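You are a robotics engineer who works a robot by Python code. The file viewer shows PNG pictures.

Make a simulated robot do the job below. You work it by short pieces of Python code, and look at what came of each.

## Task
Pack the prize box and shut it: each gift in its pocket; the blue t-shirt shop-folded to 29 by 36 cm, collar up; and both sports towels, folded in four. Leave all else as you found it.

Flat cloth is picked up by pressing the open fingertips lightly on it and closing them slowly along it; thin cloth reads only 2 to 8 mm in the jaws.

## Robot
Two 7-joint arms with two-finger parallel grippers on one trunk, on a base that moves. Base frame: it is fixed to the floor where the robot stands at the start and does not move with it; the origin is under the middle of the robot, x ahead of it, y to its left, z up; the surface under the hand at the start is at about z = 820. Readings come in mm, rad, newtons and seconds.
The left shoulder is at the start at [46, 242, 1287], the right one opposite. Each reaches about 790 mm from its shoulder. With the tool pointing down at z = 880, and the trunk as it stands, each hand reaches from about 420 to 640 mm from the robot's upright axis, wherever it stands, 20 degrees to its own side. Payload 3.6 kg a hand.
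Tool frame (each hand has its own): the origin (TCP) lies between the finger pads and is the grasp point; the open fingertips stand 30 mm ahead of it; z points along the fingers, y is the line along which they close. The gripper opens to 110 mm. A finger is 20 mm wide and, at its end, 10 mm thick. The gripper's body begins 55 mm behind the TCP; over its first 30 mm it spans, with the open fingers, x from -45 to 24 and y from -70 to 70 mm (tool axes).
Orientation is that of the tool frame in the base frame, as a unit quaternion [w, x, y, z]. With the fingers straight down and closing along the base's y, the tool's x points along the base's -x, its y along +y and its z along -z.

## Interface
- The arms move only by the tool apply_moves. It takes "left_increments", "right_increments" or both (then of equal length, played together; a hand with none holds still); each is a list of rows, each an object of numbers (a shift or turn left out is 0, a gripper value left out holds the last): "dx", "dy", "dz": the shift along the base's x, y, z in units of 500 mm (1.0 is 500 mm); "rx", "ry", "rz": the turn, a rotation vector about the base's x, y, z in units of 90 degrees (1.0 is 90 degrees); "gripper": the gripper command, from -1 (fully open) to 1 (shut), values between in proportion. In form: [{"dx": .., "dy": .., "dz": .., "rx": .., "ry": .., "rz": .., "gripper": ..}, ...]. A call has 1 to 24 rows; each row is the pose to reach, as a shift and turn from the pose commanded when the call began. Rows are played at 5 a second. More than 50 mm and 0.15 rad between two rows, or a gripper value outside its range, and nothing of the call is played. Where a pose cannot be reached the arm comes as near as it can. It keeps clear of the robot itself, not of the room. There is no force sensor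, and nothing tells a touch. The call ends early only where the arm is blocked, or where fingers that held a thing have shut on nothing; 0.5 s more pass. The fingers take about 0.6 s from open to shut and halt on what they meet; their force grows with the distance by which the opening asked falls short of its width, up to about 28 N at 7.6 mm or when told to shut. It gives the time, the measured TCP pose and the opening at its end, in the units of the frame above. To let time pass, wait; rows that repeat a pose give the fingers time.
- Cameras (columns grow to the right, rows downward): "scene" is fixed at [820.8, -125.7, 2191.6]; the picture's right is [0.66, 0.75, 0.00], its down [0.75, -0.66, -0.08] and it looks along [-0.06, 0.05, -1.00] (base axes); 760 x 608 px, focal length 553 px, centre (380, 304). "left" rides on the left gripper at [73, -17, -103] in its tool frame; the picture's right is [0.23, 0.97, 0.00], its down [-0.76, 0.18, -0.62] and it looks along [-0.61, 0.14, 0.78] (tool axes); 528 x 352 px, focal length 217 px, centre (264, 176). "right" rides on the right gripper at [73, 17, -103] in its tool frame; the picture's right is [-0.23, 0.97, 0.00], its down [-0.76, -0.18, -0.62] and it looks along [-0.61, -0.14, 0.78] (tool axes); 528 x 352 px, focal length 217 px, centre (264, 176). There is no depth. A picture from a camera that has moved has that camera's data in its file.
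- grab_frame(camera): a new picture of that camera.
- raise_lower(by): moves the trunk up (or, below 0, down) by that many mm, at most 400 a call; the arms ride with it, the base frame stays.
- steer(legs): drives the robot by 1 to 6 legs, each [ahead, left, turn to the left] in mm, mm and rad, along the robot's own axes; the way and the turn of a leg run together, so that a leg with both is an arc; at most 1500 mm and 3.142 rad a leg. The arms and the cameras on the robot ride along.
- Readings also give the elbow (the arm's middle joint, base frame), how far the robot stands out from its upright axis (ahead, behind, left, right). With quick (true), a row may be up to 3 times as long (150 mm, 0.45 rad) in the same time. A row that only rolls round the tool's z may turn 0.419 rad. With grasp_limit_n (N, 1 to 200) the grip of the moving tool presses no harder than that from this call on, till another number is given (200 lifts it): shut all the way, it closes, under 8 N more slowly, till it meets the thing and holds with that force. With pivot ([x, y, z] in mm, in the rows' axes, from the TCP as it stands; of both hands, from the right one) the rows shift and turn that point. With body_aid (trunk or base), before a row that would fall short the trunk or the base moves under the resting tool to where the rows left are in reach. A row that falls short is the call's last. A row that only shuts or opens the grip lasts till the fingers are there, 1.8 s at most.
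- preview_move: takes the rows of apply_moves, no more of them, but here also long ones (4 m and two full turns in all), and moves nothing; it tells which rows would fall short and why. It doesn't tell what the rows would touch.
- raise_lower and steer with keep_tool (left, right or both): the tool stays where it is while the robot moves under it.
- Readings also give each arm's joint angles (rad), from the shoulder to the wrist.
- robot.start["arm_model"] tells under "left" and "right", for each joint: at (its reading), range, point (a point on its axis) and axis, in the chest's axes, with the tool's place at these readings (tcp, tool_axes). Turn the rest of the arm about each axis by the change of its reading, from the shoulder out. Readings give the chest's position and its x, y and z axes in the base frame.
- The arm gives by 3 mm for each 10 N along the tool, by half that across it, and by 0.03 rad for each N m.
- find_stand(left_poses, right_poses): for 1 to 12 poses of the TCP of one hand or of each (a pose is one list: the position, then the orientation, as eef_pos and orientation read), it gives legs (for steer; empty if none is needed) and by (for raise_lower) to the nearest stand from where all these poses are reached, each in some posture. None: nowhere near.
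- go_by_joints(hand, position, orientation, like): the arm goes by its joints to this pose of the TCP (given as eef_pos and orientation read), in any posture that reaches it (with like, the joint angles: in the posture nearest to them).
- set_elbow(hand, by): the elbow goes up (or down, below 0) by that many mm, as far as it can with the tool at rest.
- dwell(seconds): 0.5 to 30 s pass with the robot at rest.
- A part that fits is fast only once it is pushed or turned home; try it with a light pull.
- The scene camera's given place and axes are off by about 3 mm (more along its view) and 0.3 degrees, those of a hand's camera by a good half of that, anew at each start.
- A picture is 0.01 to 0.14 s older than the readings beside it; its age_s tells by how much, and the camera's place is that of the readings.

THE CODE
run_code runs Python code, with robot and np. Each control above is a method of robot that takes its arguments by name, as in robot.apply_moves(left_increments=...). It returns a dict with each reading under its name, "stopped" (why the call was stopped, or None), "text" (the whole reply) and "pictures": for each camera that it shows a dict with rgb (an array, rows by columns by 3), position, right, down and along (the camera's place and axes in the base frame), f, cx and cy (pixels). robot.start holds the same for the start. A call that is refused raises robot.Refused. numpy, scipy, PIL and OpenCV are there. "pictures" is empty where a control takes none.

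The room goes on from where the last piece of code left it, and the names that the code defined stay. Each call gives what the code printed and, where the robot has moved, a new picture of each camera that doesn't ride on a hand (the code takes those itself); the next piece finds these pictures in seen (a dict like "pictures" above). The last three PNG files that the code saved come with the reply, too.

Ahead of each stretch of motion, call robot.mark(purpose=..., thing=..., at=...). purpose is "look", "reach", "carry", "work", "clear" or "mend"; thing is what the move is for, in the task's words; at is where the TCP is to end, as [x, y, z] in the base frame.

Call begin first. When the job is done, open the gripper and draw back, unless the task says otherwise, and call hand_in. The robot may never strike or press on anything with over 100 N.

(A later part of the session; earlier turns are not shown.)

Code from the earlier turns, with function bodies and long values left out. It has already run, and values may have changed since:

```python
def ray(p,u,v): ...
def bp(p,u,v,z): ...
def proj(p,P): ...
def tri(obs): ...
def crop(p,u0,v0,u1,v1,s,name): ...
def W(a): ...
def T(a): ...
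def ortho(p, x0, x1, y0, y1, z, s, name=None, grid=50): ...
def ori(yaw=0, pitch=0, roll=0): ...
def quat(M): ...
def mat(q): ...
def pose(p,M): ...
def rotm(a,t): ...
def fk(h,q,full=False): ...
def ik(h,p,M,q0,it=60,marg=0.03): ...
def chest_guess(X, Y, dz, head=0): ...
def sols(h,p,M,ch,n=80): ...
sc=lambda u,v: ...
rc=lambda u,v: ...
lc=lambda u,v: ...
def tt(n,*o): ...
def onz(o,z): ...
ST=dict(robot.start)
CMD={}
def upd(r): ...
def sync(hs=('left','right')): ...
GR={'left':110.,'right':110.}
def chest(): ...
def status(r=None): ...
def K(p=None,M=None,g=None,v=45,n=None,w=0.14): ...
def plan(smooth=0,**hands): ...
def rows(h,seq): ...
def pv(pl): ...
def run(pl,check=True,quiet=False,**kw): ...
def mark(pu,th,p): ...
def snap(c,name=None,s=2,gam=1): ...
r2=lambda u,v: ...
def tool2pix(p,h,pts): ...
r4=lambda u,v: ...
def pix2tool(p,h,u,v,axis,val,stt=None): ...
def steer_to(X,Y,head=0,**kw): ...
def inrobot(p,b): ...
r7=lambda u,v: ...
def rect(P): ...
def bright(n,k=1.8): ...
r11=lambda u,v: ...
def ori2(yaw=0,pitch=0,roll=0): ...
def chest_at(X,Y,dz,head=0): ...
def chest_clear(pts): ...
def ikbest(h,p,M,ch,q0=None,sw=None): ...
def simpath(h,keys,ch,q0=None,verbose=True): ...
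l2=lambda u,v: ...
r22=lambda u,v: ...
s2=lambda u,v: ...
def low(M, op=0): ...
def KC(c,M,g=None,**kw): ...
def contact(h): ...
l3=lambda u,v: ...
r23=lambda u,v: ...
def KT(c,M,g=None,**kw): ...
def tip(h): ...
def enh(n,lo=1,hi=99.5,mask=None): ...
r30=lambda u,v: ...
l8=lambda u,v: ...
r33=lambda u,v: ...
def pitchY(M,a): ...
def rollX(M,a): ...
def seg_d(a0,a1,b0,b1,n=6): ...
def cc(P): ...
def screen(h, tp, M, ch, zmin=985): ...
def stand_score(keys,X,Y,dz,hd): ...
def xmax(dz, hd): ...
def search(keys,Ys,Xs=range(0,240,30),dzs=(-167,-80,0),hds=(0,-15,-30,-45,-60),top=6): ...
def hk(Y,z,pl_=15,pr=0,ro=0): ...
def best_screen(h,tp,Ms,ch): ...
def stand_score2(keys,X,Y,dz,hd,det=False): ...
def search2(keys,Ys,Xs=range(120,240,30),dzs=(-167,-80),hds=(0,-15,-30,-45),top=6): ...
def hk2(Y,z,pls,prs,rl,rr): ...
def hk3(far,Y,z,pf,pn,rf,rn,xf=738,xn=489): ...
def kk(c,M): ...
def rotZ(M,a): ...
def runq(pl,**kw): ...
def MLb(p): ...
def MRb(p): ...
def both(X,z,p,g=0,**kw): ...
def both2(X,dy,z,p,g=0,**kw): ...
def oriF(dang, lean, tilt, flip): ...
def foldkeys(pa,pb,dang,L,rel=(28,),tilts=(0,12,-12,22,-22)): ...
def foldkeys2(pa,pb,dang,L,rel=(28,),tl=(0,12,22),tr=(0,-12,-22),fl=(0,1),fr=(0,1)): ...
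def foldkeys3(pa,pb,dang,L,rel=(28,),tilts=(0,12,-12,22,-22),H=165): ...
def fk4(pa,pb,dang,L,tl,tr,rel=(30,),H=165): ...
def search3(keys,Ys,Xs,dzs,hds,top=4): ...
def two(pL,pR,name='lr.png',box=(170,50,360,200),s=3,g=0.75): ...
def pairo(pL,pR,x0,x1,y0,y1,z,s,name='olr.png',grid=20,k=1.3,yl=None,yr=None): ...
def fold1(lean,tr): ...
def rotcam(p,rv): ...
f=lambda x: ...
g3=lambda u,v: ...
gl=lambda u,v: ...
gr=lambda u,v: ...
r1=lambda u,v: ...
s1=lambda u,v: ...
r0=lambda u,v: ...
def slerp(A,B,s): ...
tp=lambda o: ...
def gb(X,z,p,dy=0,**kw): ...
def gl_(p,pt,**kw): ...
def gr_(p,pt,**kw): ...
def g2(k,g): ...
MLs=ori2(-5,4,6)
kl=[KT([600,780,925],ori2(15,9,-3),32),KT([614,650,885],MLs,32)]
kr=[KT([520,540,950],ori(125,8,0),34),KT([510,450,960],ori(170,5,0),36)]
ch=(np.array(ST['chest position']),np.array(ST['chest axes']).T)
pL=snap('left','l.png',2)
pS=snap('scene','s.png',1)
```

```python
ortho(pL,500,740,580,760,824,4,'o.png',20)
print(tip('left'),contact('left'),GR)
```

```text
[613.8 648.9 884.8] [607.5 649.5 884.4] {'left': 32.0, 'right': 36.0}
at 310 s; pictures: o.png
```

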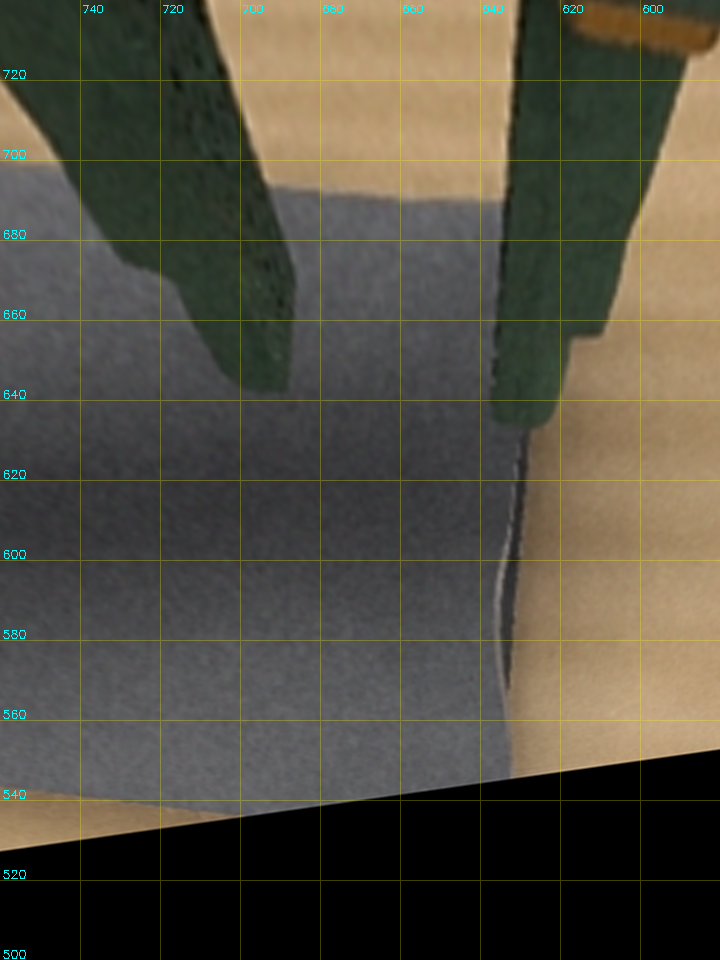

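```python
MLs=ori2(-5,4,6)
run(plan(left=[KT((615,643,835),MLs,32,v=30),KT((615,642.5,822.5),MLs,32,v=7)]))
print(tip('left'),contact('left'))
p1=snap('left','l1.png',2)
```

```text
left T [612.5 638.9 854.4] err [-0.1 -0.7  2.1] rot 0.003 open 32.9 q 1.51 -0.34 -1.94 0.98 1.94 -1.55 1.75 elb [ 510.  878. 1142.]
right T [506.8 449.7 990. ] err [-0.6 -0.3  0.1] rot 0.002 open 35.9 q 0.60 1.24 -0.46 2.42 2.09 -2.20 -1.23 elb [ 310.  232. 1116.]
t 311.6 base [163.8 761.2] head 0.3 chest [ 212.3  763.3 1208.4] pitch 7.4 [-321.0, 442.0]
[614.8 641.8 824.6] [608.1 642.4 824.2]
at 312 s; pictures: scene, l1.png
```

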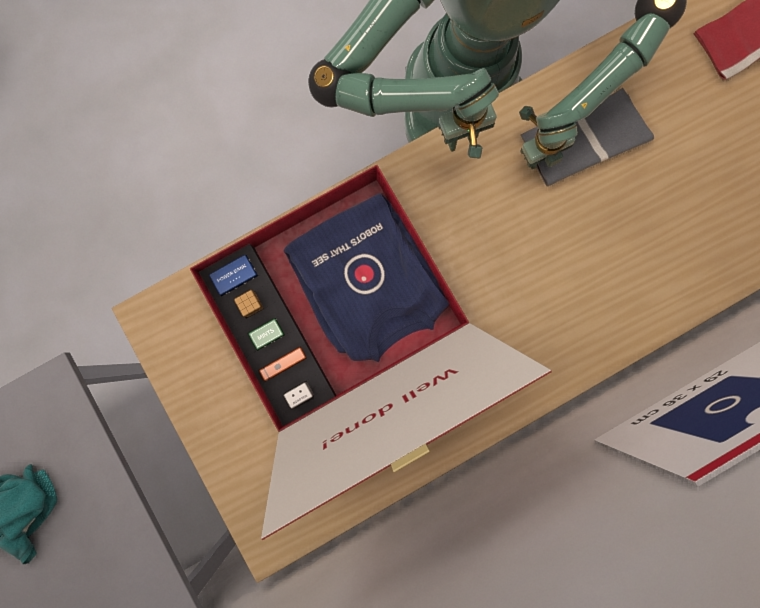

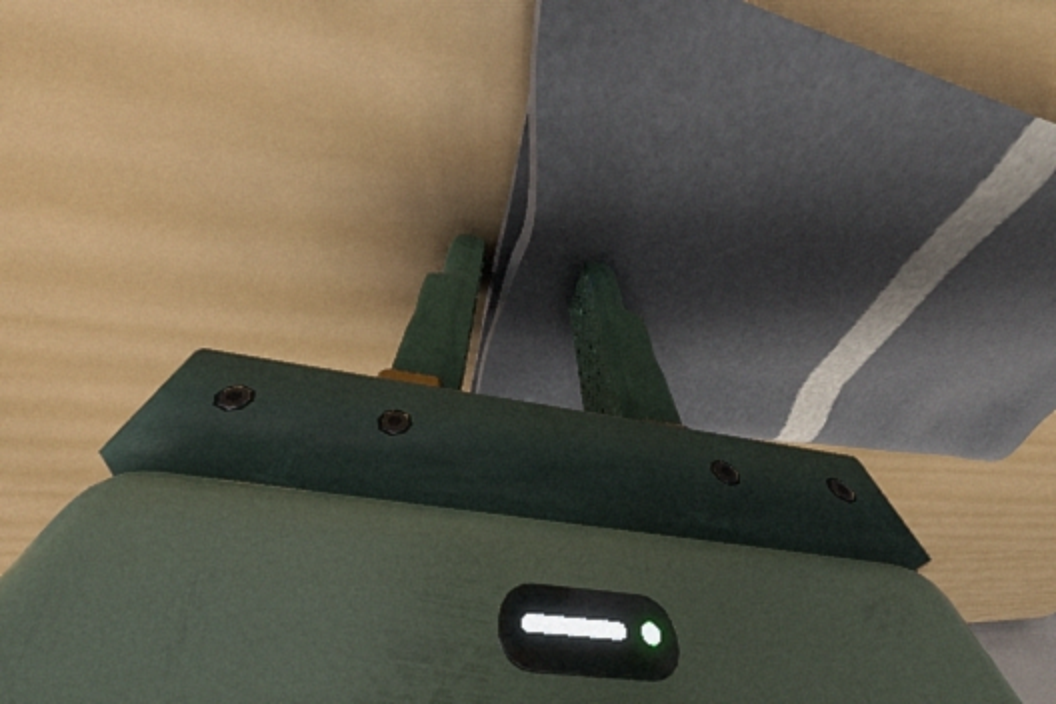

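```python
ey=np.array([np.sin(np.radians(5)),np.cos(np.radians(5)),0])
c0=np.array([615,642.5,822.5])
runq(plan(left=[KT(c0+ey*10+[0,0,-0.3],MLs,12,n=6),KT(c0+ey*13+[0,0,0],MLs,0,n=2),KT(c0+ey*13+[0,0,0.8],MLs,0,n=2)]))
p1=snap('left','l1.png',2)
print(ST['left_gripper_opening'] if 'left_gripper_opening' in ST else [k for k in ST if 'open' in k])
```

```text
left T [612.5 649.7 856. ] err [-1.3 -2.8  2.9] rot 0.004 open 8.1 q 1.52 -0.30 -1.94 1.05 1.94 -1.55 1.77 elb [ 516.  890. 1145.]
right T [506.7 449.5 989.9] err [-0.6 -0.5  0. ] rot 0.004 open 35.9 q 0.60 1.24 -0.46 2.42 2.10 -2.20 -1.23 elb [ 310.  232. 1116.]
t 313.6 base [163.8 761.2] head 0.3 chest [ 212.1  763.1 1208.2] pitch 7.4 [-321.0, 442.0]
['left_opening', 'right_opening']
at 314 s; pictures: scene, l1.png
```

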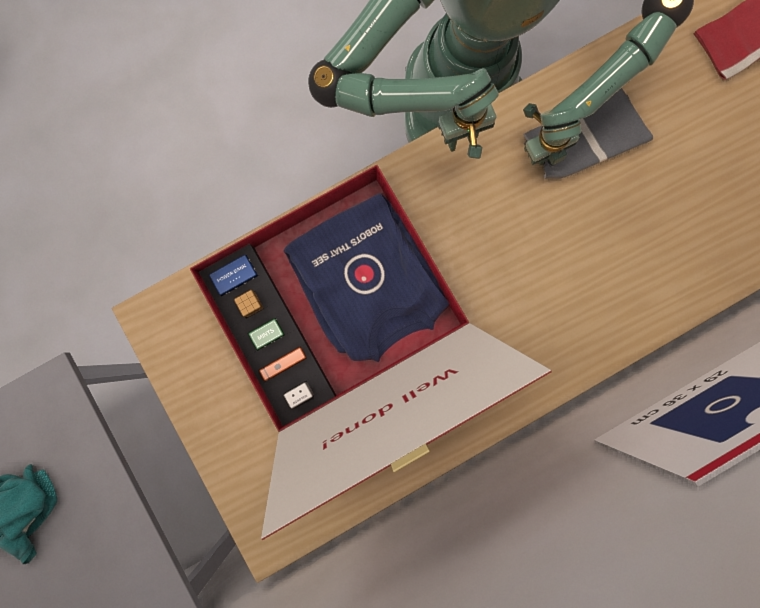

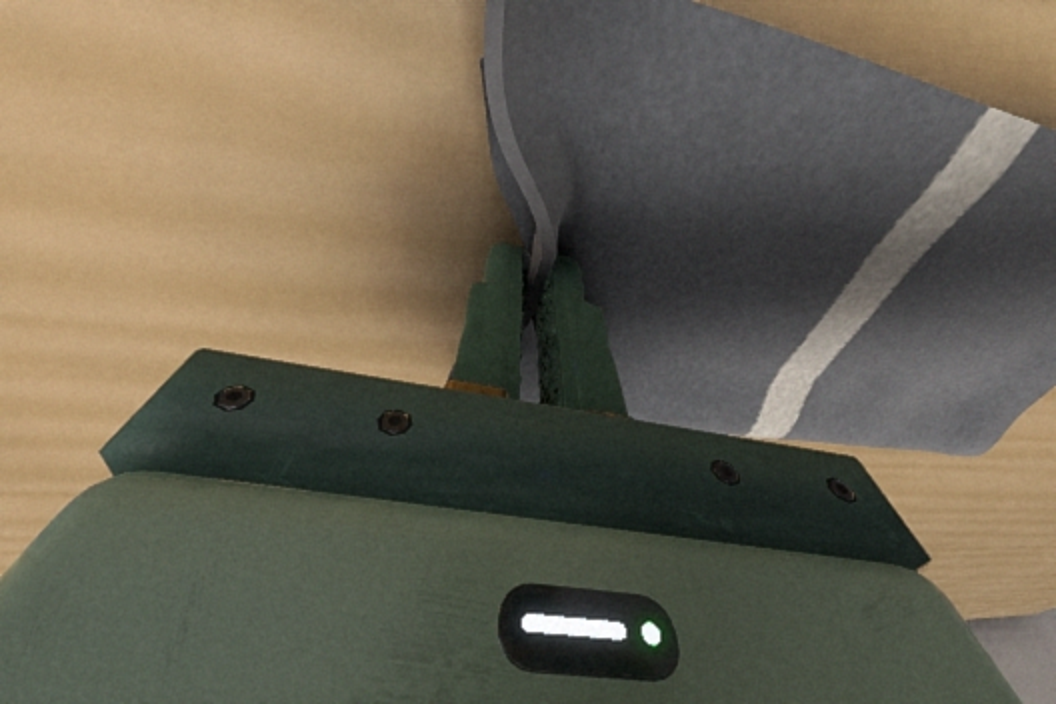

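```python
mark('work','grey sports towel',(637,918,838))
runq(plan(left=[KT((616.5,657,840),MLs,0,v=8),KT((618,672,875),ori2(-5,4,2),0,v=18)]))
p1=snap('left','l1.png',2)
```

```text
left T [615.2 670.4 905.1] err [-0.6 -0.8  0.2] rot 0.005 open 7.3 q 1.66 -0.15 -1.89 1.29 1.98 -1.52 1.81 elb [ 535.  933. 1182.]
right T [507.  449.6 990.1] err [-0.3 -0.4  0.2] rot 0.002 open 35.9 q 0.60 1.24 -0.46 2.42 2.10 -2.20 -1.23 elb [ 310.  232. 1116.]
t 315.3 base [163.8 761.2] head 0.3 chest [ 212.8  763.  1207.1] pitch 7.5 [-321.0, 442.0]
at 315 s; pictures: scene, l1.png
```

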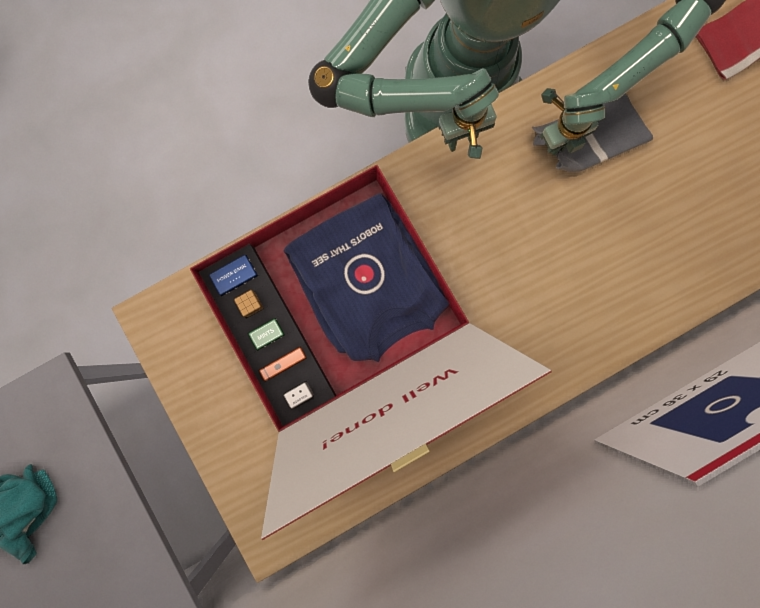

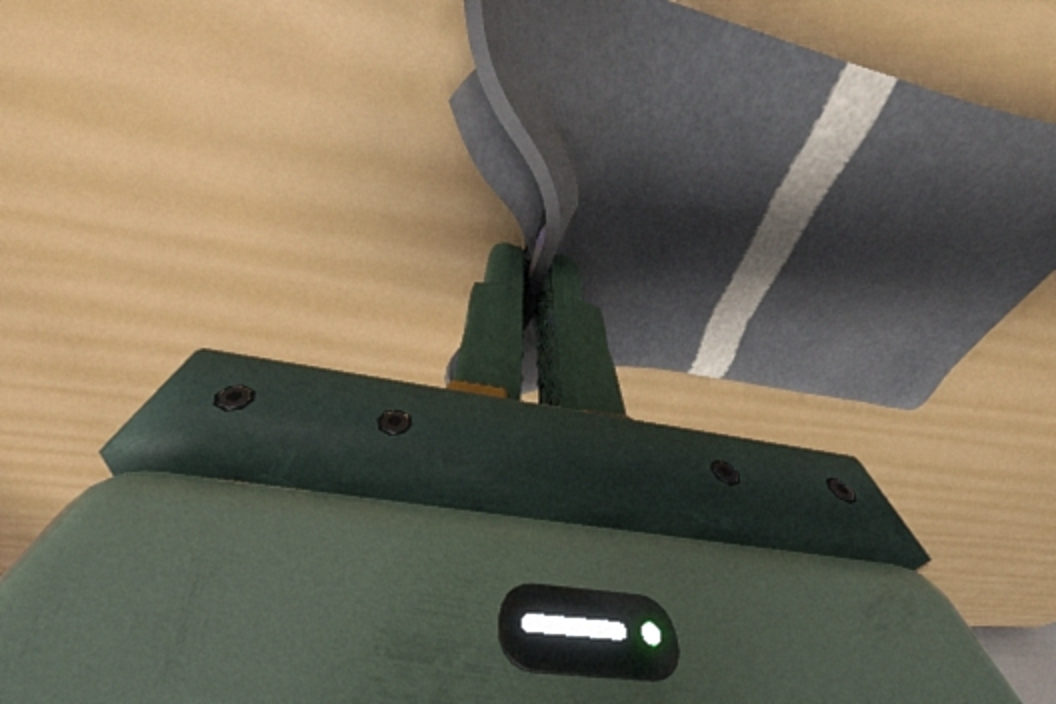

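```python
pl=plan(smooth=1,left=[KT((620,712,918),ori2(-5,4,-8),0,v=30),KT((625,775,935),ori2(-5,4,-22),0,v=30),KT((629,835,915),ori2(-5,4,-34),0,v=25),KT((632,872,882),ori2(-5,4,-40),0,v=20)])
runq(pl)
p1=snap('left','l1.png',2); pS=snap('scene'); crop(pS,520,60,700,200,5,'c.png')
```

```text
left T [632.2 890.9 905.8] err [ 0.1 -0.4  0.9] rot 0.002 open 7.0 q 1.29 0.84 -1.50 1.75 2.06 -1.02 0.84 elb [ 440. 1221. 1115.]
right T [507.1 449.9 990. ] err [-0.3 -0.1  0.1] rot 0.002 open 35.9 q 0.60 1.24 -0.46 2.42 2.10 -2.20 -1.23 elb [ 310.  232. 1116.]
t 318.1 base [163.8 761.2] head 0.3 chest [ 212.8  763.3 1207.2] pitch 7.5 [-321.0, 442.0]
at 318 s; pictures: scene, l1.png, c.png
```

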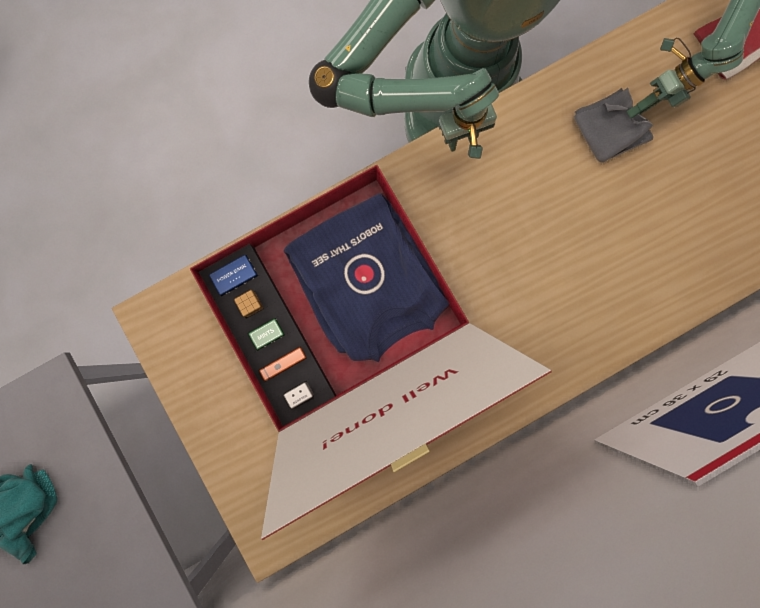

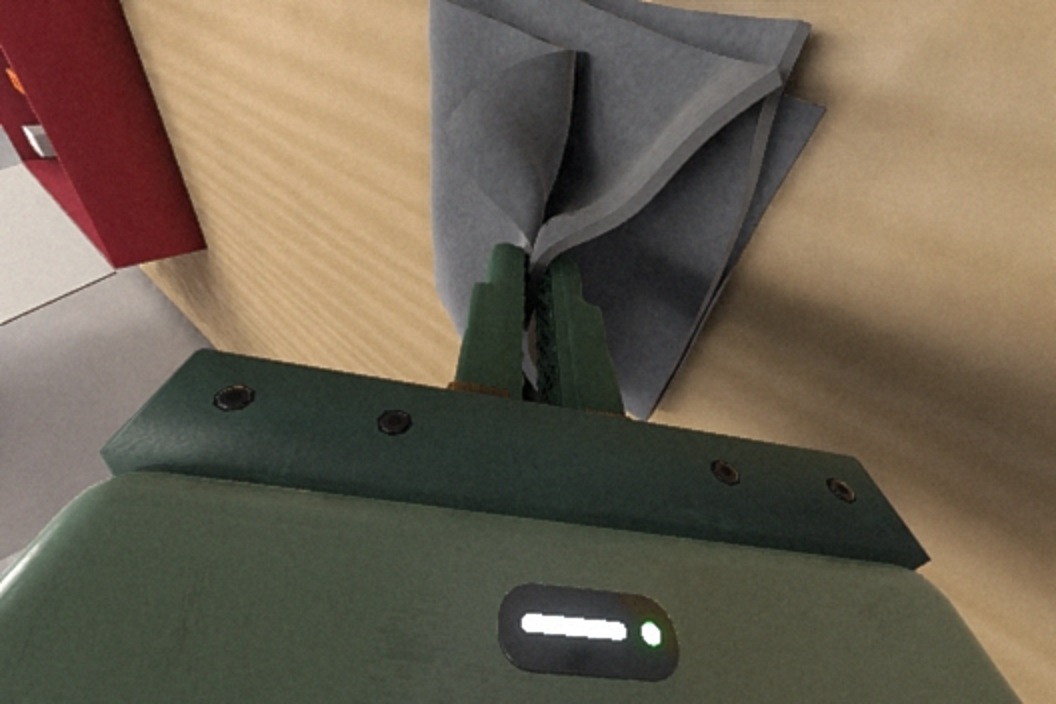

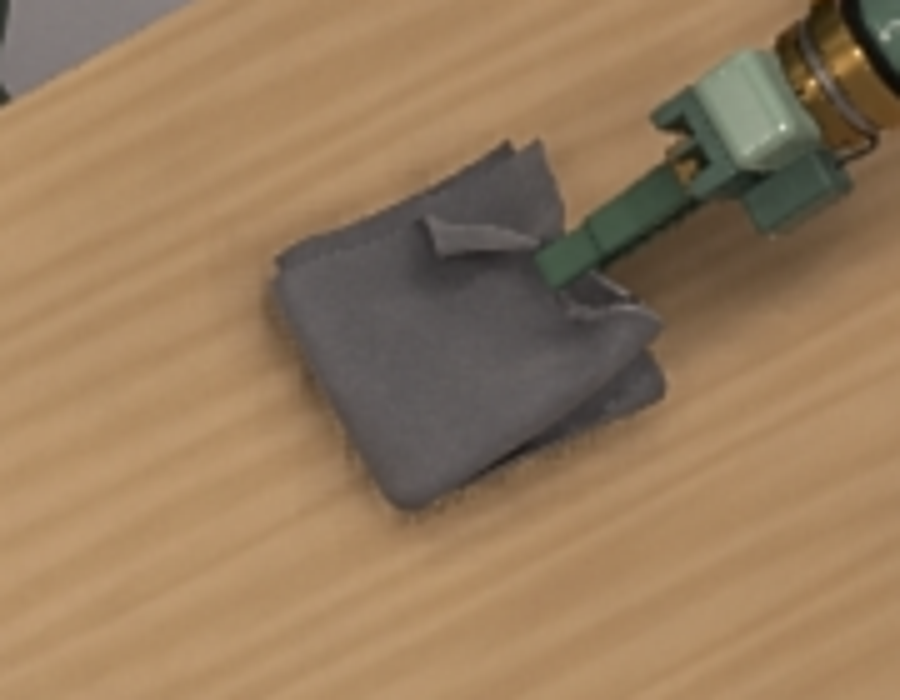

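```python
ortho(pS,500,760,720,980,825,3.5,'o.png',20)
ortho(p1,500,760,720,980,825,3.5,'o2.png',20)
print(tip('left'))
```

```text
[632.1 871.6 882.8]
at 318 s; pictures: o.png, o2.png
```

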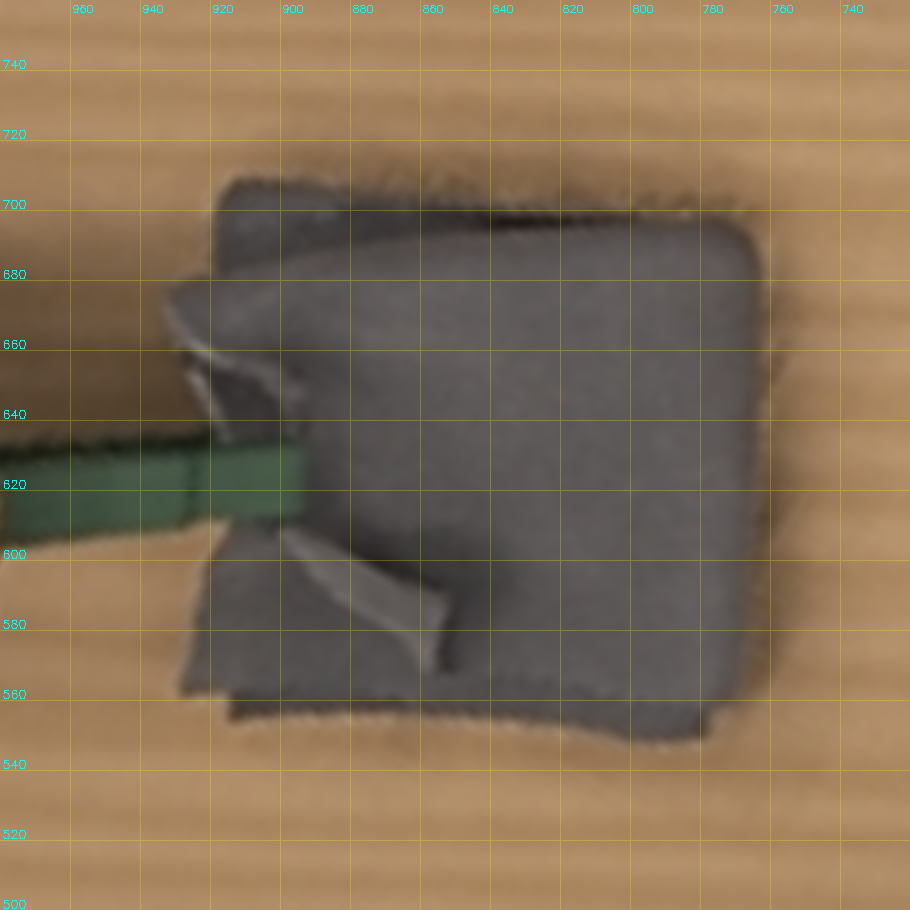

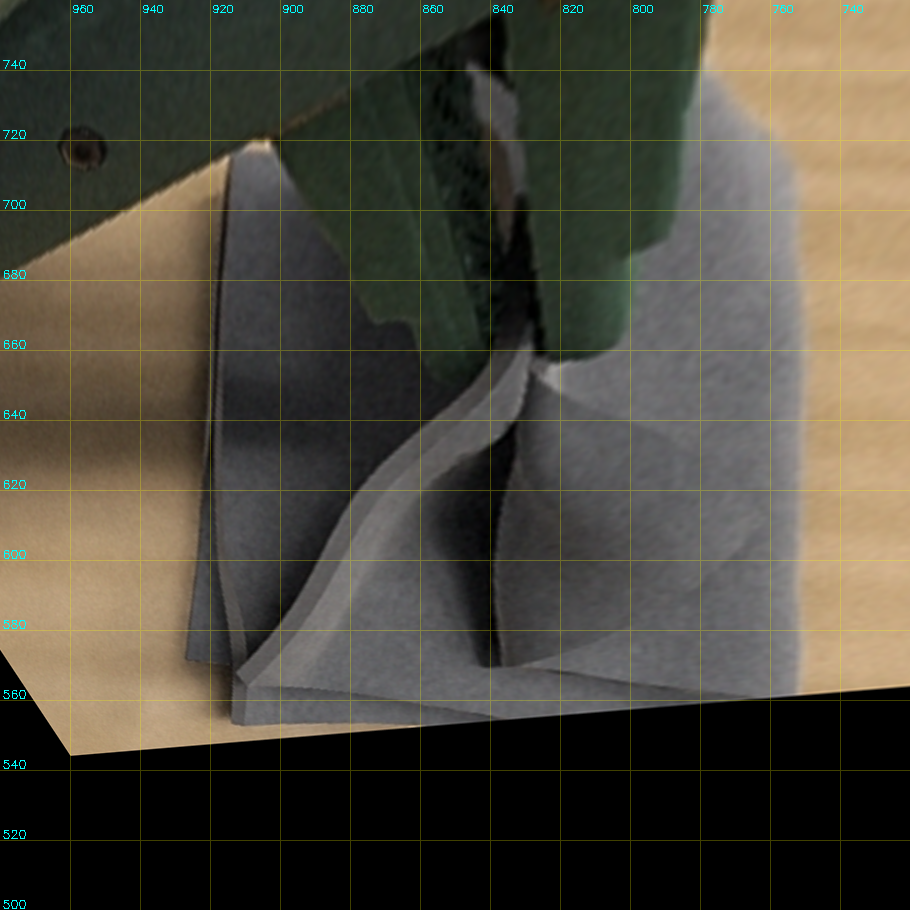

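```python
tt('corner',(p1,290,26),(pS,606,103))
tt('corner in',(p1,389,36),(pS,628,88.5))
pl=plan(left=[KT((633,882,874),ori2(-5,4,-66),0,v=20)])
print(pv(pl))
```

```text
corner [570.1 849.5 840.9] [array([0. , 2.6]), array([-0.4, -0.5])]
corner in [565.8 915.2 844.4] [array([-0.5,  3.1]), array([-0.4, -0.4])]
True
at 318 s; pictures: scene
```

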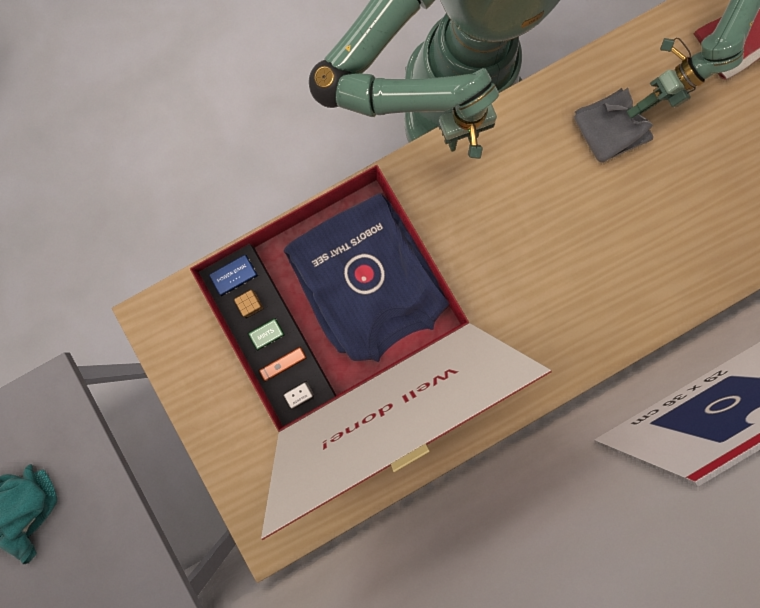

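```python
runq(pl)
p1=snap('left','l1.png',2); pS=snap('scene'); crop(pS,520,60,700,200,5,'c.png')
```

```text
left T [634.1 908.6 886.2] err [-0.4 -0.8  0. ] rot 0.005 open 6.5 q 0.94 0.83 -1.22 1.47 2.64 -1.13 0.18 elb [ 405. 1218. 1053.]
right T [507.2 449.9 990. ] err [-0.2 -0.1  0.1] rot 0.002 open 35.9 q 0.60 1.24 -0.46 2.42 2.10 -2.20 -1.23 elb [ 310.  232. 1116.]
t 319.2 base [163.8 761.2] head 0.3 chest [ 213.   763.4 1207.1] pitch 7.5 [-321.0, 442.0]
at 319 s; pictures: scene, l1.png, c.png
```

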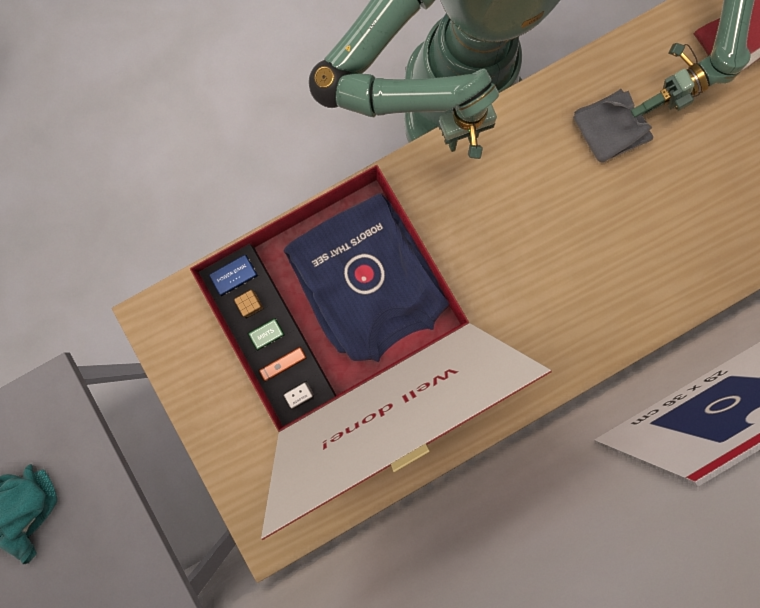

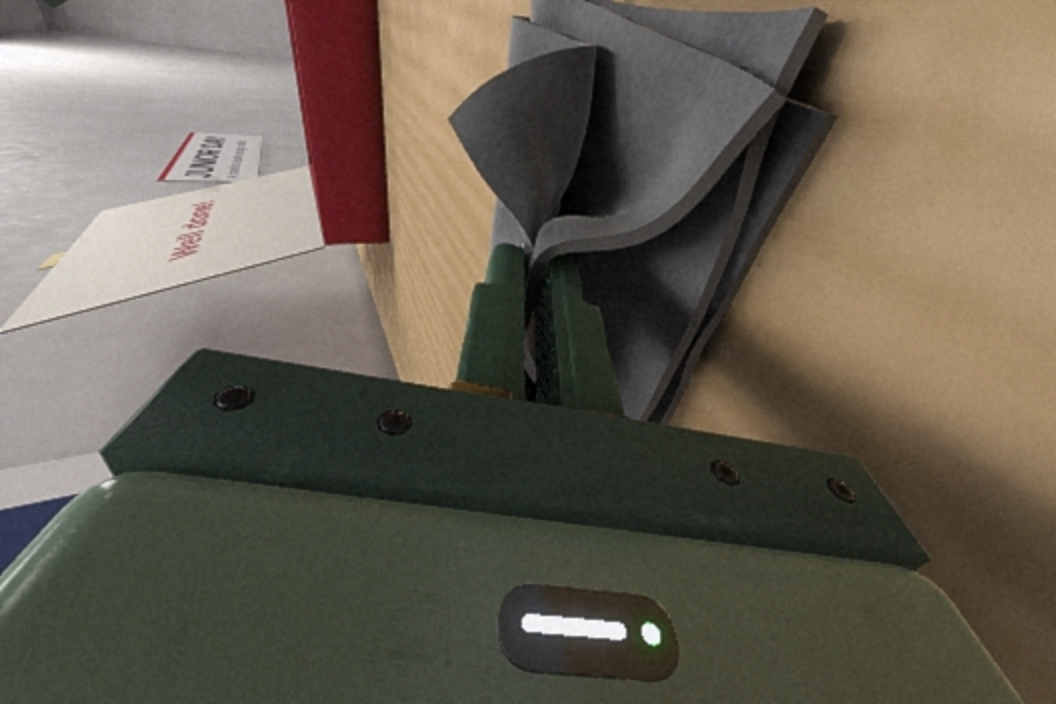

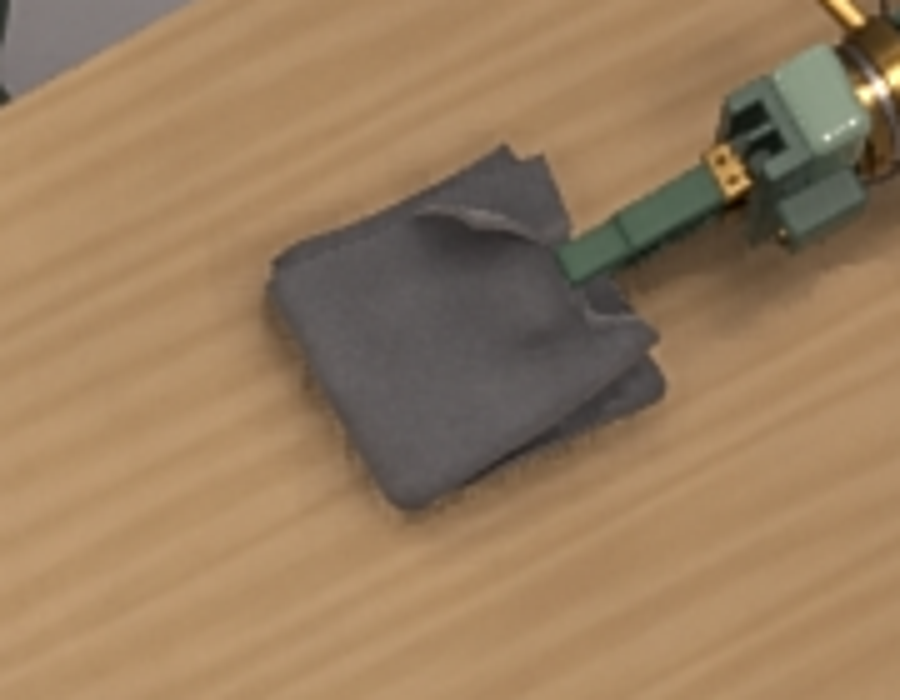

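```python
Me=ori2(-5,4,-62)
runq(plan(left=[KT((635,893,858),Me,0,v=10)]),quiet=True)
mark('clear','grey sports towel',(640,975,905))
runq(plan(left=[KT((635,895,858),Me,16,n=3),KT((638,935,866),Me,20,v=14),KT((640,965,900),ori2(-5,4,-52),24,v=25)]))
p1=snap('left','l1.png',2); pS=snap('scene'); crop(pS,520,60,700,200,5,'c.png')
```

```text
left T [640.  988.6 918.4] err [-0.7 -0.1 -0. ] rot 0.005 open 24.6 q 1.04 1.00 -1.19 1.57 2.49 -1.26 0.43 elb [ 386. 1255. 1098.]
right T [507.1 450.  989.9] err [-0.3  0.   0. ] rot 0.002 open 35.9 q 0.60 1.24 -0.46 2.42 2.10 -2.20 -1.23 elb [ 310.  232. 1116.]
t 322.5 base [163.8 761.2] head 0.3 chest [ 212.7  763.4 1208.4] pitch 7.4 [-321.0, 442.0]
at 323 s; pictures: scene, l1.png, c.png
```

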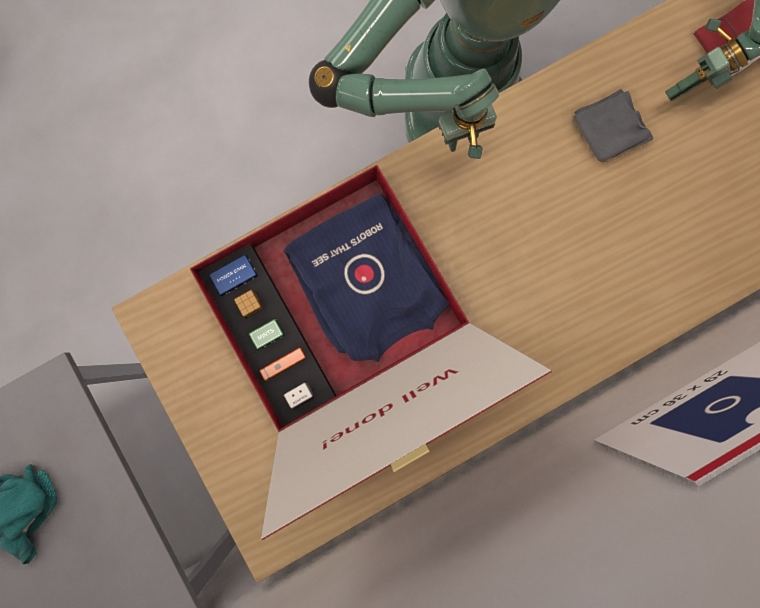

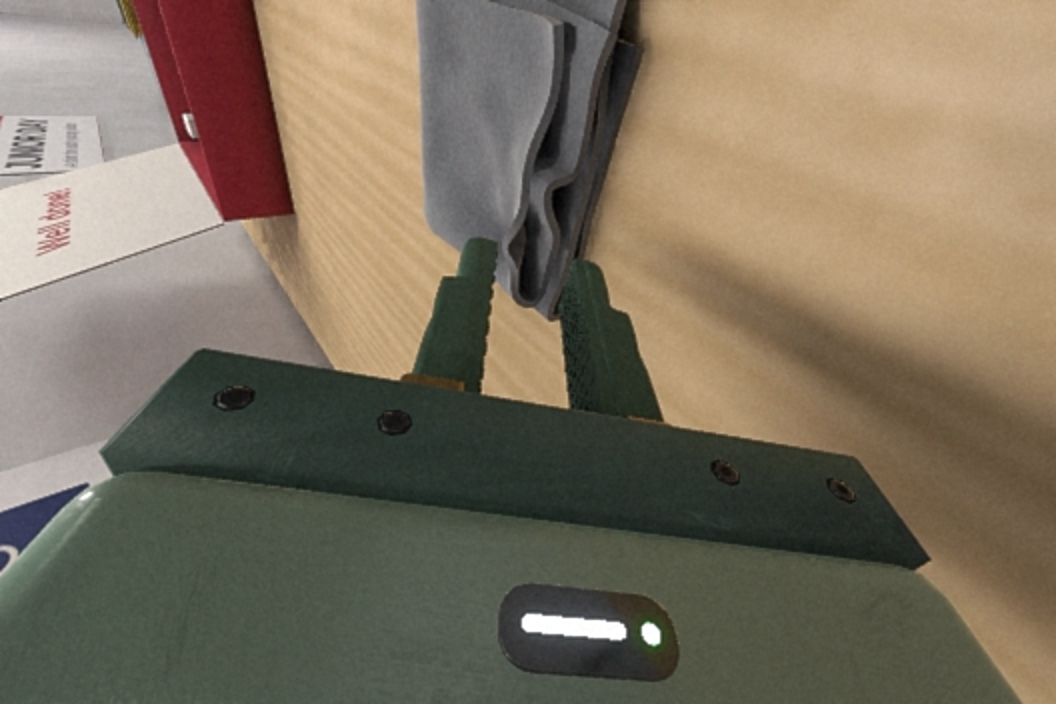

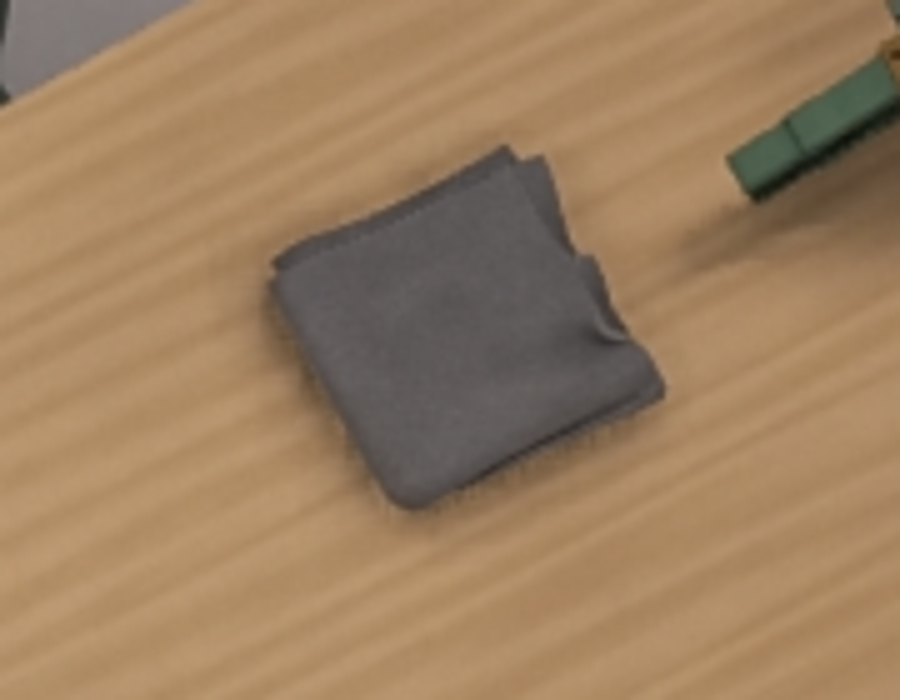

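```python
ortho(pS,500,760,720,980,830,3.5,'o.png',20)
print(ST.keys())
```

```text
dict_keys(['stopped', 'text', 't', 'left_eef_pos', 'left_orientation', 'left_opening', 'left_joint angles', 'left_elbow', 'right_eef_pos', 'right_orientation', 'right_opening', 'right_joint angles', 'right_elbow', 'trunk travel left (down, up)', 'robot x, y, heading', 'stands out', 'chest position', 'chest axes', 'pictures', 'arm_model', "left joints allow a turn about the tool's z of", "right joints allow a turn about the tool's z of", 'stopped in row 7 (left hand)'])
at 323 s; pictures: o.png
```

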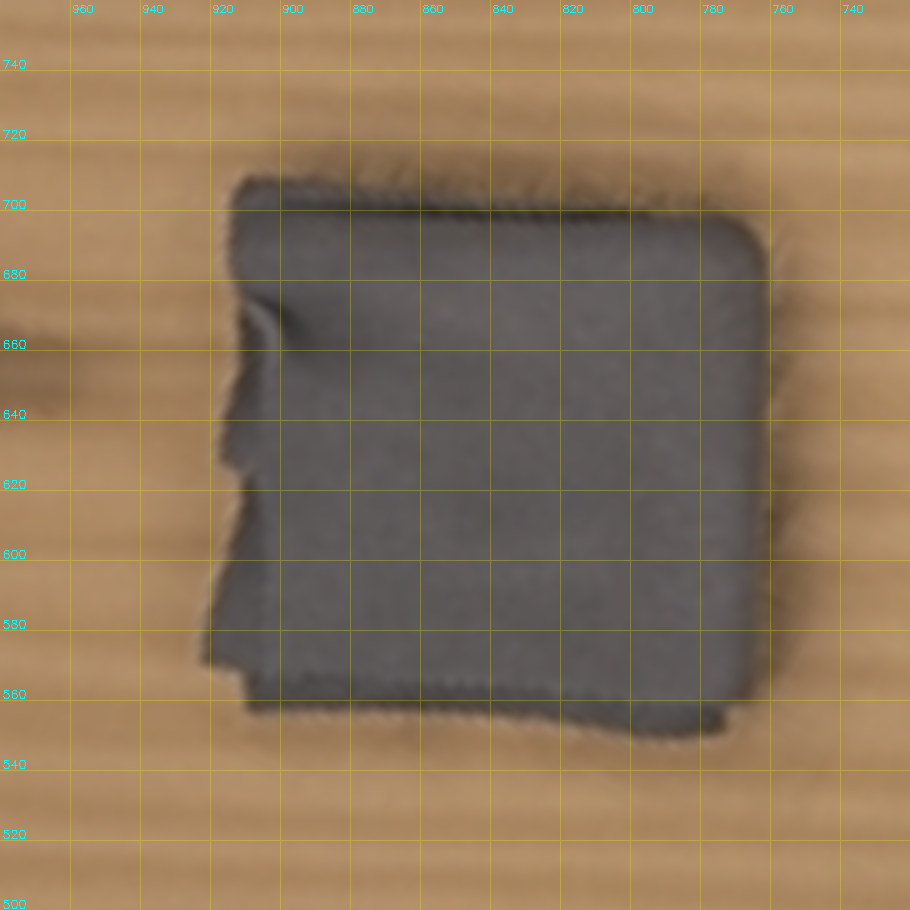

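```python
def tc(c,M): return (np.array(c,float)-T(M@np.array([0,0,30.])),M)
for Y in (1060,1090,1130):
    ch=chest_at(164,Y,-81)
    print('Y',Y)
    keys=[tc((640,965+Y-761,900),ori2(-5,4,-52)),tc((590,1184,885),ori2(0,4,6)),tc((590,1178,823),ori2(0,4,6)),tc((590,1250,918),ori2(0,4,-10)),tc((590,1315,935),ori2(0,4,-30)),tc((590,1375,915),ori2(0,4,-48)),tc((590,1415,882),ori2(0,4,-62)),tc((590,1440,858),ori2(0,4,-62)),tc((590,1480,868),ori2(0,4,-62)),tc((590,1450,930),ori2(0,4,-35)),tc((590,1330,880),ori2(0,4,6)),tc((590,1320,824),ori2(0,4,6))]
    w,c,out=simpath('left',keys,ch,np.array(ST['left_joint angles']));print(w,c)
    keys=[tc((510,450+Y-761,960),ori(170,5,0)),tc((628,785,880),ori(177,4,6)),tc((628,780,826),ori(177,4,6))]
    w,c,out=simpath('right',keys,ch,np.array(ST['right_joint angles']));print(w,c)
am=robot.start['arm_model']['left'];print([j['range'] for j in am['joints']] if 'joints' in am else am)
```

```text
Y 1060
l [ 641. 1288.  918.] ep 0 er 0.00 q 1.04 1.02 -1.18 1.57 2.50 -1.26 0.42 elb [ 388. 1553. 1098.] chest 320
l [ 588. 1181.  915.] ep 0 er 0.00 q 1.58 0.54 -1.75 1.96 1.84 -1.79 2.03 elb [ 513. 1438. 1161.] chest 158
l [ 588. 1175.  853.] ep 0 er 0.00 q 1.43 0.50 -1.77 1.86 1.67 -1.71 1.97 elb [ 509. 1426. 1119.] chest 175
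l [ 588. 1255.  947.] ep 0 er 0.00 q 1.51 0.95 -1.57 2.11 1.84 -1.55 1.61 elb [ 434. 1540. 1163.] chest 194
l [ 588. 1330.  961.] ep 0 er 0.00 q 1.35 1.28 -1.41 2.01 2.13 -1.25 0.93 elb [ 345. 1593. 1168.] chest 263
l [ 589. 1397.  935.] ep 0 er 0.00 q 1.15 1.37 -1.38 1.69 2.66 -1.24 0.25 elb [ 315. 1602. 1161.] chest 337
l [ 589. 1441.  896.] ep 0 er 0.00 q 0.50 1.12 -0.57 1.30 2.83 -1.71 0.21 elb [ 309. 1577. 1074.] chest 352
l [ 589. 1466.  872.] ep 0 er 0.00 q 0.51 1.05 -0.54 1.12 2.83 -1.86 0.19 elb [ 319. 1565. 1057.] chest 356
l [ 589. 1506.  882.] ep 0 er 0.00 q 0.54 0.98 -0.36 0.95 2.83 -2.15 0.32 elb [ 330. 1556. 1048.] chest 363
l [ 588. 1467.  955.] ep 0 er 0.00 q 0.42 1.27 -0.31 1.66 2.40 -1.71 0.63 elb [ 289. 1598. 1116.] chest 346
l [ 588. 1327.  910.] ep 0 er 0.00 q 0.91 0.90 -0.95 2.07 1.81 -2.24 1.77 elb [ 394. 1531. 1063.] chest 224
l [ 588. 1317.  854.] ep 0 er 0.00 q 0.77 0.82 -0.94 1.99 1.59 -2.12 1.65 elb [ 384. 1514. 1029.] chest 227
0.2793179825725848 158.23268990201464
r [507. 749. 990.] ep 0 er 0.00 q 0.63 1.22 -0.48 2.42 2.11 -2.22 -1.20 elb [ 314.  530. 1112.] chest 196
r [626. 782. 910.] ep 0 er 0.00 q 0.67 0.75 -0.51 1.90 1.82 -2.29 -1.60 elb [ 377.  617. 1012.] chest 265
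r [626. 777. 856.] ep 0 er 0.00 q 0.54 0.66 -0.44 1.82 1.60 -2.18 -1.80 elb [357. 636. 982.] chest 256
0.15362091393200883 195.7826507453247
Y 1090
l [ 641. 1318.  918.] ep 0 er 0.00 q 1.04 1.02 -1.18 1.57 2.50 -1.26 0.42 elb [ 388. 1583. 1098.] chest 320
l [ 588. 1181.  915.] ep 0 er 0.00 q 1.59 0.44 -1.77 1.91 1.86 -1.78 2.07 elb [ 526. 1440. 1164.] chest 150
l [ 588. 1175.  853.] ep 0 er 0.00 q 1.45 0.40 -1.79 1.81 1.69 -1.70 2.01 elb [ 521. 1428. 1121.] chest 169
l [ 588. 1255.  947.] ep 0 er 0.00 q 1.53 0.86 -1.60 2.10 1.83 -1.55 1.69 elb [ 455. 1550. 1163.] chest 179
l [ 588. 1330.  961.] ep 0 er 0.00 q 1.35 1.22 -1.42 2.04 2.07 -1.23 1.03 elb [ 362. 1615. 1162.] chest 242
l [ 589. 1397.  935.] ep 0 er 0.00 q 1.14 1.34 -1.36 1.76 2.58 -1.16 0.32 elb [ 321. 1629. 1156.] chest 319
l [ 589. 1441.  896.] ep 0 er 0.00 q 0.56 1.17 -0.73 1.40 2.83 -1.54 0.15 elb [ 311. 1611. 1086.] chest 347
l [ 589. 1466.  872.] ep 0 er 0.00 q 0.53 1.10 -0.67 1.24 2.83 -1.67 0.13 elb [ 316. 1602. 1068.] chest 351
l [ 589. 1506.  882.] ep 0 er 0.00 q 0.50 1.04 -0.47 1.11 2.83 -1.93 0.24 elb [ 318. 1595. 1057.] chest 358
l [ 588. 1467.  955.] ep 0 er 0.00 q 0.53 1.31 -0.48 1.74 2.37 -1.57 0.64 elb [ 294. 1630. 1128.] chest 339
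l [ 588. 1327.  910.] ep 0 er 0.00 q 1.01 0.84 -1.08 2.07 1.82 -2.22 1.85 elb [ 416. 1547. 1068.] chest 209
l [ 588. 1317.  854.] ep 0 er 0.00 q 0.87 0.77 -1.07 1.98 1.60 -2.11 1.74 elb [ 405. 1532. 1034.] chest 213
0.31094962724592734 150.21000760309647
r [507. 779. 990.] ep 0 er 0.00 q 0.63 1.22 -0.48 2.42 2.11 -2.22 -1.20 elb [ 314.  560. 1112.] chest 196
r [626. 782. 910.] ep 0 er 0.00 q 0.64 0.80 -0.45 1.88 1.82 -2.25 -1.70 elb [ 366.  634. 1018.] chest 276
r [626. 777. 856.] ep 0 er 0.00 q 0.51 0.71 -0.38 1.79 1.62 -2.14 -1.88 elb [348. 653. 988.] chest 267
0.09850155418357127 195.78265074532482
Y 1130
l [ 641. 1358.  918.] ep 0 er 0.00 q 1.04 1.02 -1.18 1.57 2.50 -1.26 0.42 elb [ 388. 1623. 1098.] chest 320
l [ 588. 1181.  915.] ep 0 er 0.00 q 1.61 0.31 -1.79 1.83 1.88 -1.76 2.10 elb [ 538. 1441. 1168.] chest 143
l [ 588. 1175.  853.] ep 0 er 0.00 q 1.47 0.27 -1.82 1.72 1.72 -1.69 2.05 elb [ 532. 1429. 1124.] chest 165
l [ 588. 1255.  947.] ep 0 er 0.00 q 1.55 0.74 -1.63 2.07 1.82 -1.55 1.79 elb [ 481. 1560. 1164.] chest 162
l [ 588. 1330.  961.] ep 0 er 0.00 q 1.37 1.13 -1.43 2.08 1.98 -1.22 1.18 elb [ 387. 1641. 1154.] chest 217
l [ 589. 1397.  935.] ep 0 er 0.00 q 1.12 1.29 -1.34 1.85 2.47 -1.08 0.42 elb [ 333. 1664. 1147.] chest 290
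l [ 589. 1441.  896.] ep 0 er 0.00 q 0.72 1.21 -1.00 1.52 2.83 -1.33 0.07 elb [ 321. 1655. 1101.] chest 339
l [ 589. 1466.  872.] ep 0 er 0.00 q 0.62 1.15 -0.88 1.38 2.83 -1.46 0.06 elb [ 320. 1647. 1082.] chest 344
l [ 589. 1506.  882.] ep 0 er 0.00 q 0.52 1.11 -0.64 1.27 2.83 -1.68 0.16 elb [ 313. 1644. 1071.] chest 351
l [ 588. 1467.  955.] ep 0 er 0.00 q 0.71 1.32 -0.71 1.84 2.31 -1.45 0.70 elb [ 305. 1669. 1136.] chest 320
l [ 588. 1327.  910.] ep 0 er 0.00 q 1.15 0.76 -1.26 2.05 1.82 -2.17 1.95 elb [ 447. 1566. 1081.] chest 190
l [ 588. 1317.  854.] ep 0 er 0.00 q 1.01 0.70 -1.25 1.95 1.62 -2.07 1.85 elb [ 436. 1551. 1045.] chest 197
0.35382209530988895 143.31714230175538
r [507. 819. 990.] ep 0 er 0.00 q 0.63 1.22 -0.48 2.42 2.11 -2.22 -1.20 elb [ 314.  600. 1112.] chest 196
r [626. 782. 910.] ep 0 er 0.00 q 0.59 0.86 -0.37 1.83 1.83 -2.21 -1.82 elb [ 352.  659. 1026.] chest 289
r [626. 777. 856.] ep 0 er 0.00 q 0.48 0.77 -0.32 1.74 1.63 -2.10 -2.00 elb [338. 679. 997.] chest 282
0.1518061577610234 195.78265074532496
{'at': [1.47515, 0.04259, -1.45508, 1.77273, 2.14815, -2.11377, 2.44049], 'range': [[-1.15192, 2.96706], [-0.40143, 2.56563], [-2.56563, 2.56563], [0.03491, 2.51327], [-2.86234, 2.86234], [-2.86234, 2.86234], [-3.00197, 3.00197]], 'point': [[19.5, 174.0, 0.2], [19.5, 242.0, 0.2], [112.6, 246.0, -8.7], [331.3, 226.3, -26.2], [346.4, 131.4, -16.5], [317.6, -60.7, 8.5], [321.7, -60.8, -46.3]], 'axis': [[0.0, -1.0, 0.0002], [0.0952, 0.0002, 0.9955], [-0.9946, -0.0426, 0.0951], [-0.0896, -0.1156, -0.9892], [0.1475, 0.9808, -0.128], [-0.5986, 0.6594, 0.455], [-0.076, 0.0016, 0.9971]], 'slides': [False, False, False, False, False, False, False], 'tcp': [332.0, -61.0, -180.9], 'tool_axes': [[-0.9971, -0.0055, -0.0759], [-0.0054, 1.0, -0.002], [0.076, -0.0016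, -0.9971]]}
at 323 s; pictures: none, as the robot has not moved
```

```python
mark('reach','red sports towel',(590,1178,853))
steer_to(164,1150,0)
pL=snap('left','l1.png',2); pR=snap('right','r1.png',2)
ortho(pL,460,720,1100,1400,824,3,'o.png',20)
```

```text
left T [ 637.6 1373.8  918.6] err [0. 0. 0.] rot 0.000 open 24.6 q 1.04 1.00 -1.19 1.56 2.49 -1.26 0.43 elb [ 383. 1639. 1098.]
right T [506.4 835.1 990. ] err [0. 0. 0.] rot 0.000 open 35.9 q 0.60 1.24 -0.46 2.42 2.10 -2.20 -1.23 elb [ 310.  616. 1116.]
t 325.3 base [ 161.4 1150. ] head 0.7 chest [ 210.7 1147.5 1208.4] pitch 7.4 [-322.0, 441.0]
at 325 s; pictures: scene, l1.png, r1.png, o.png
```

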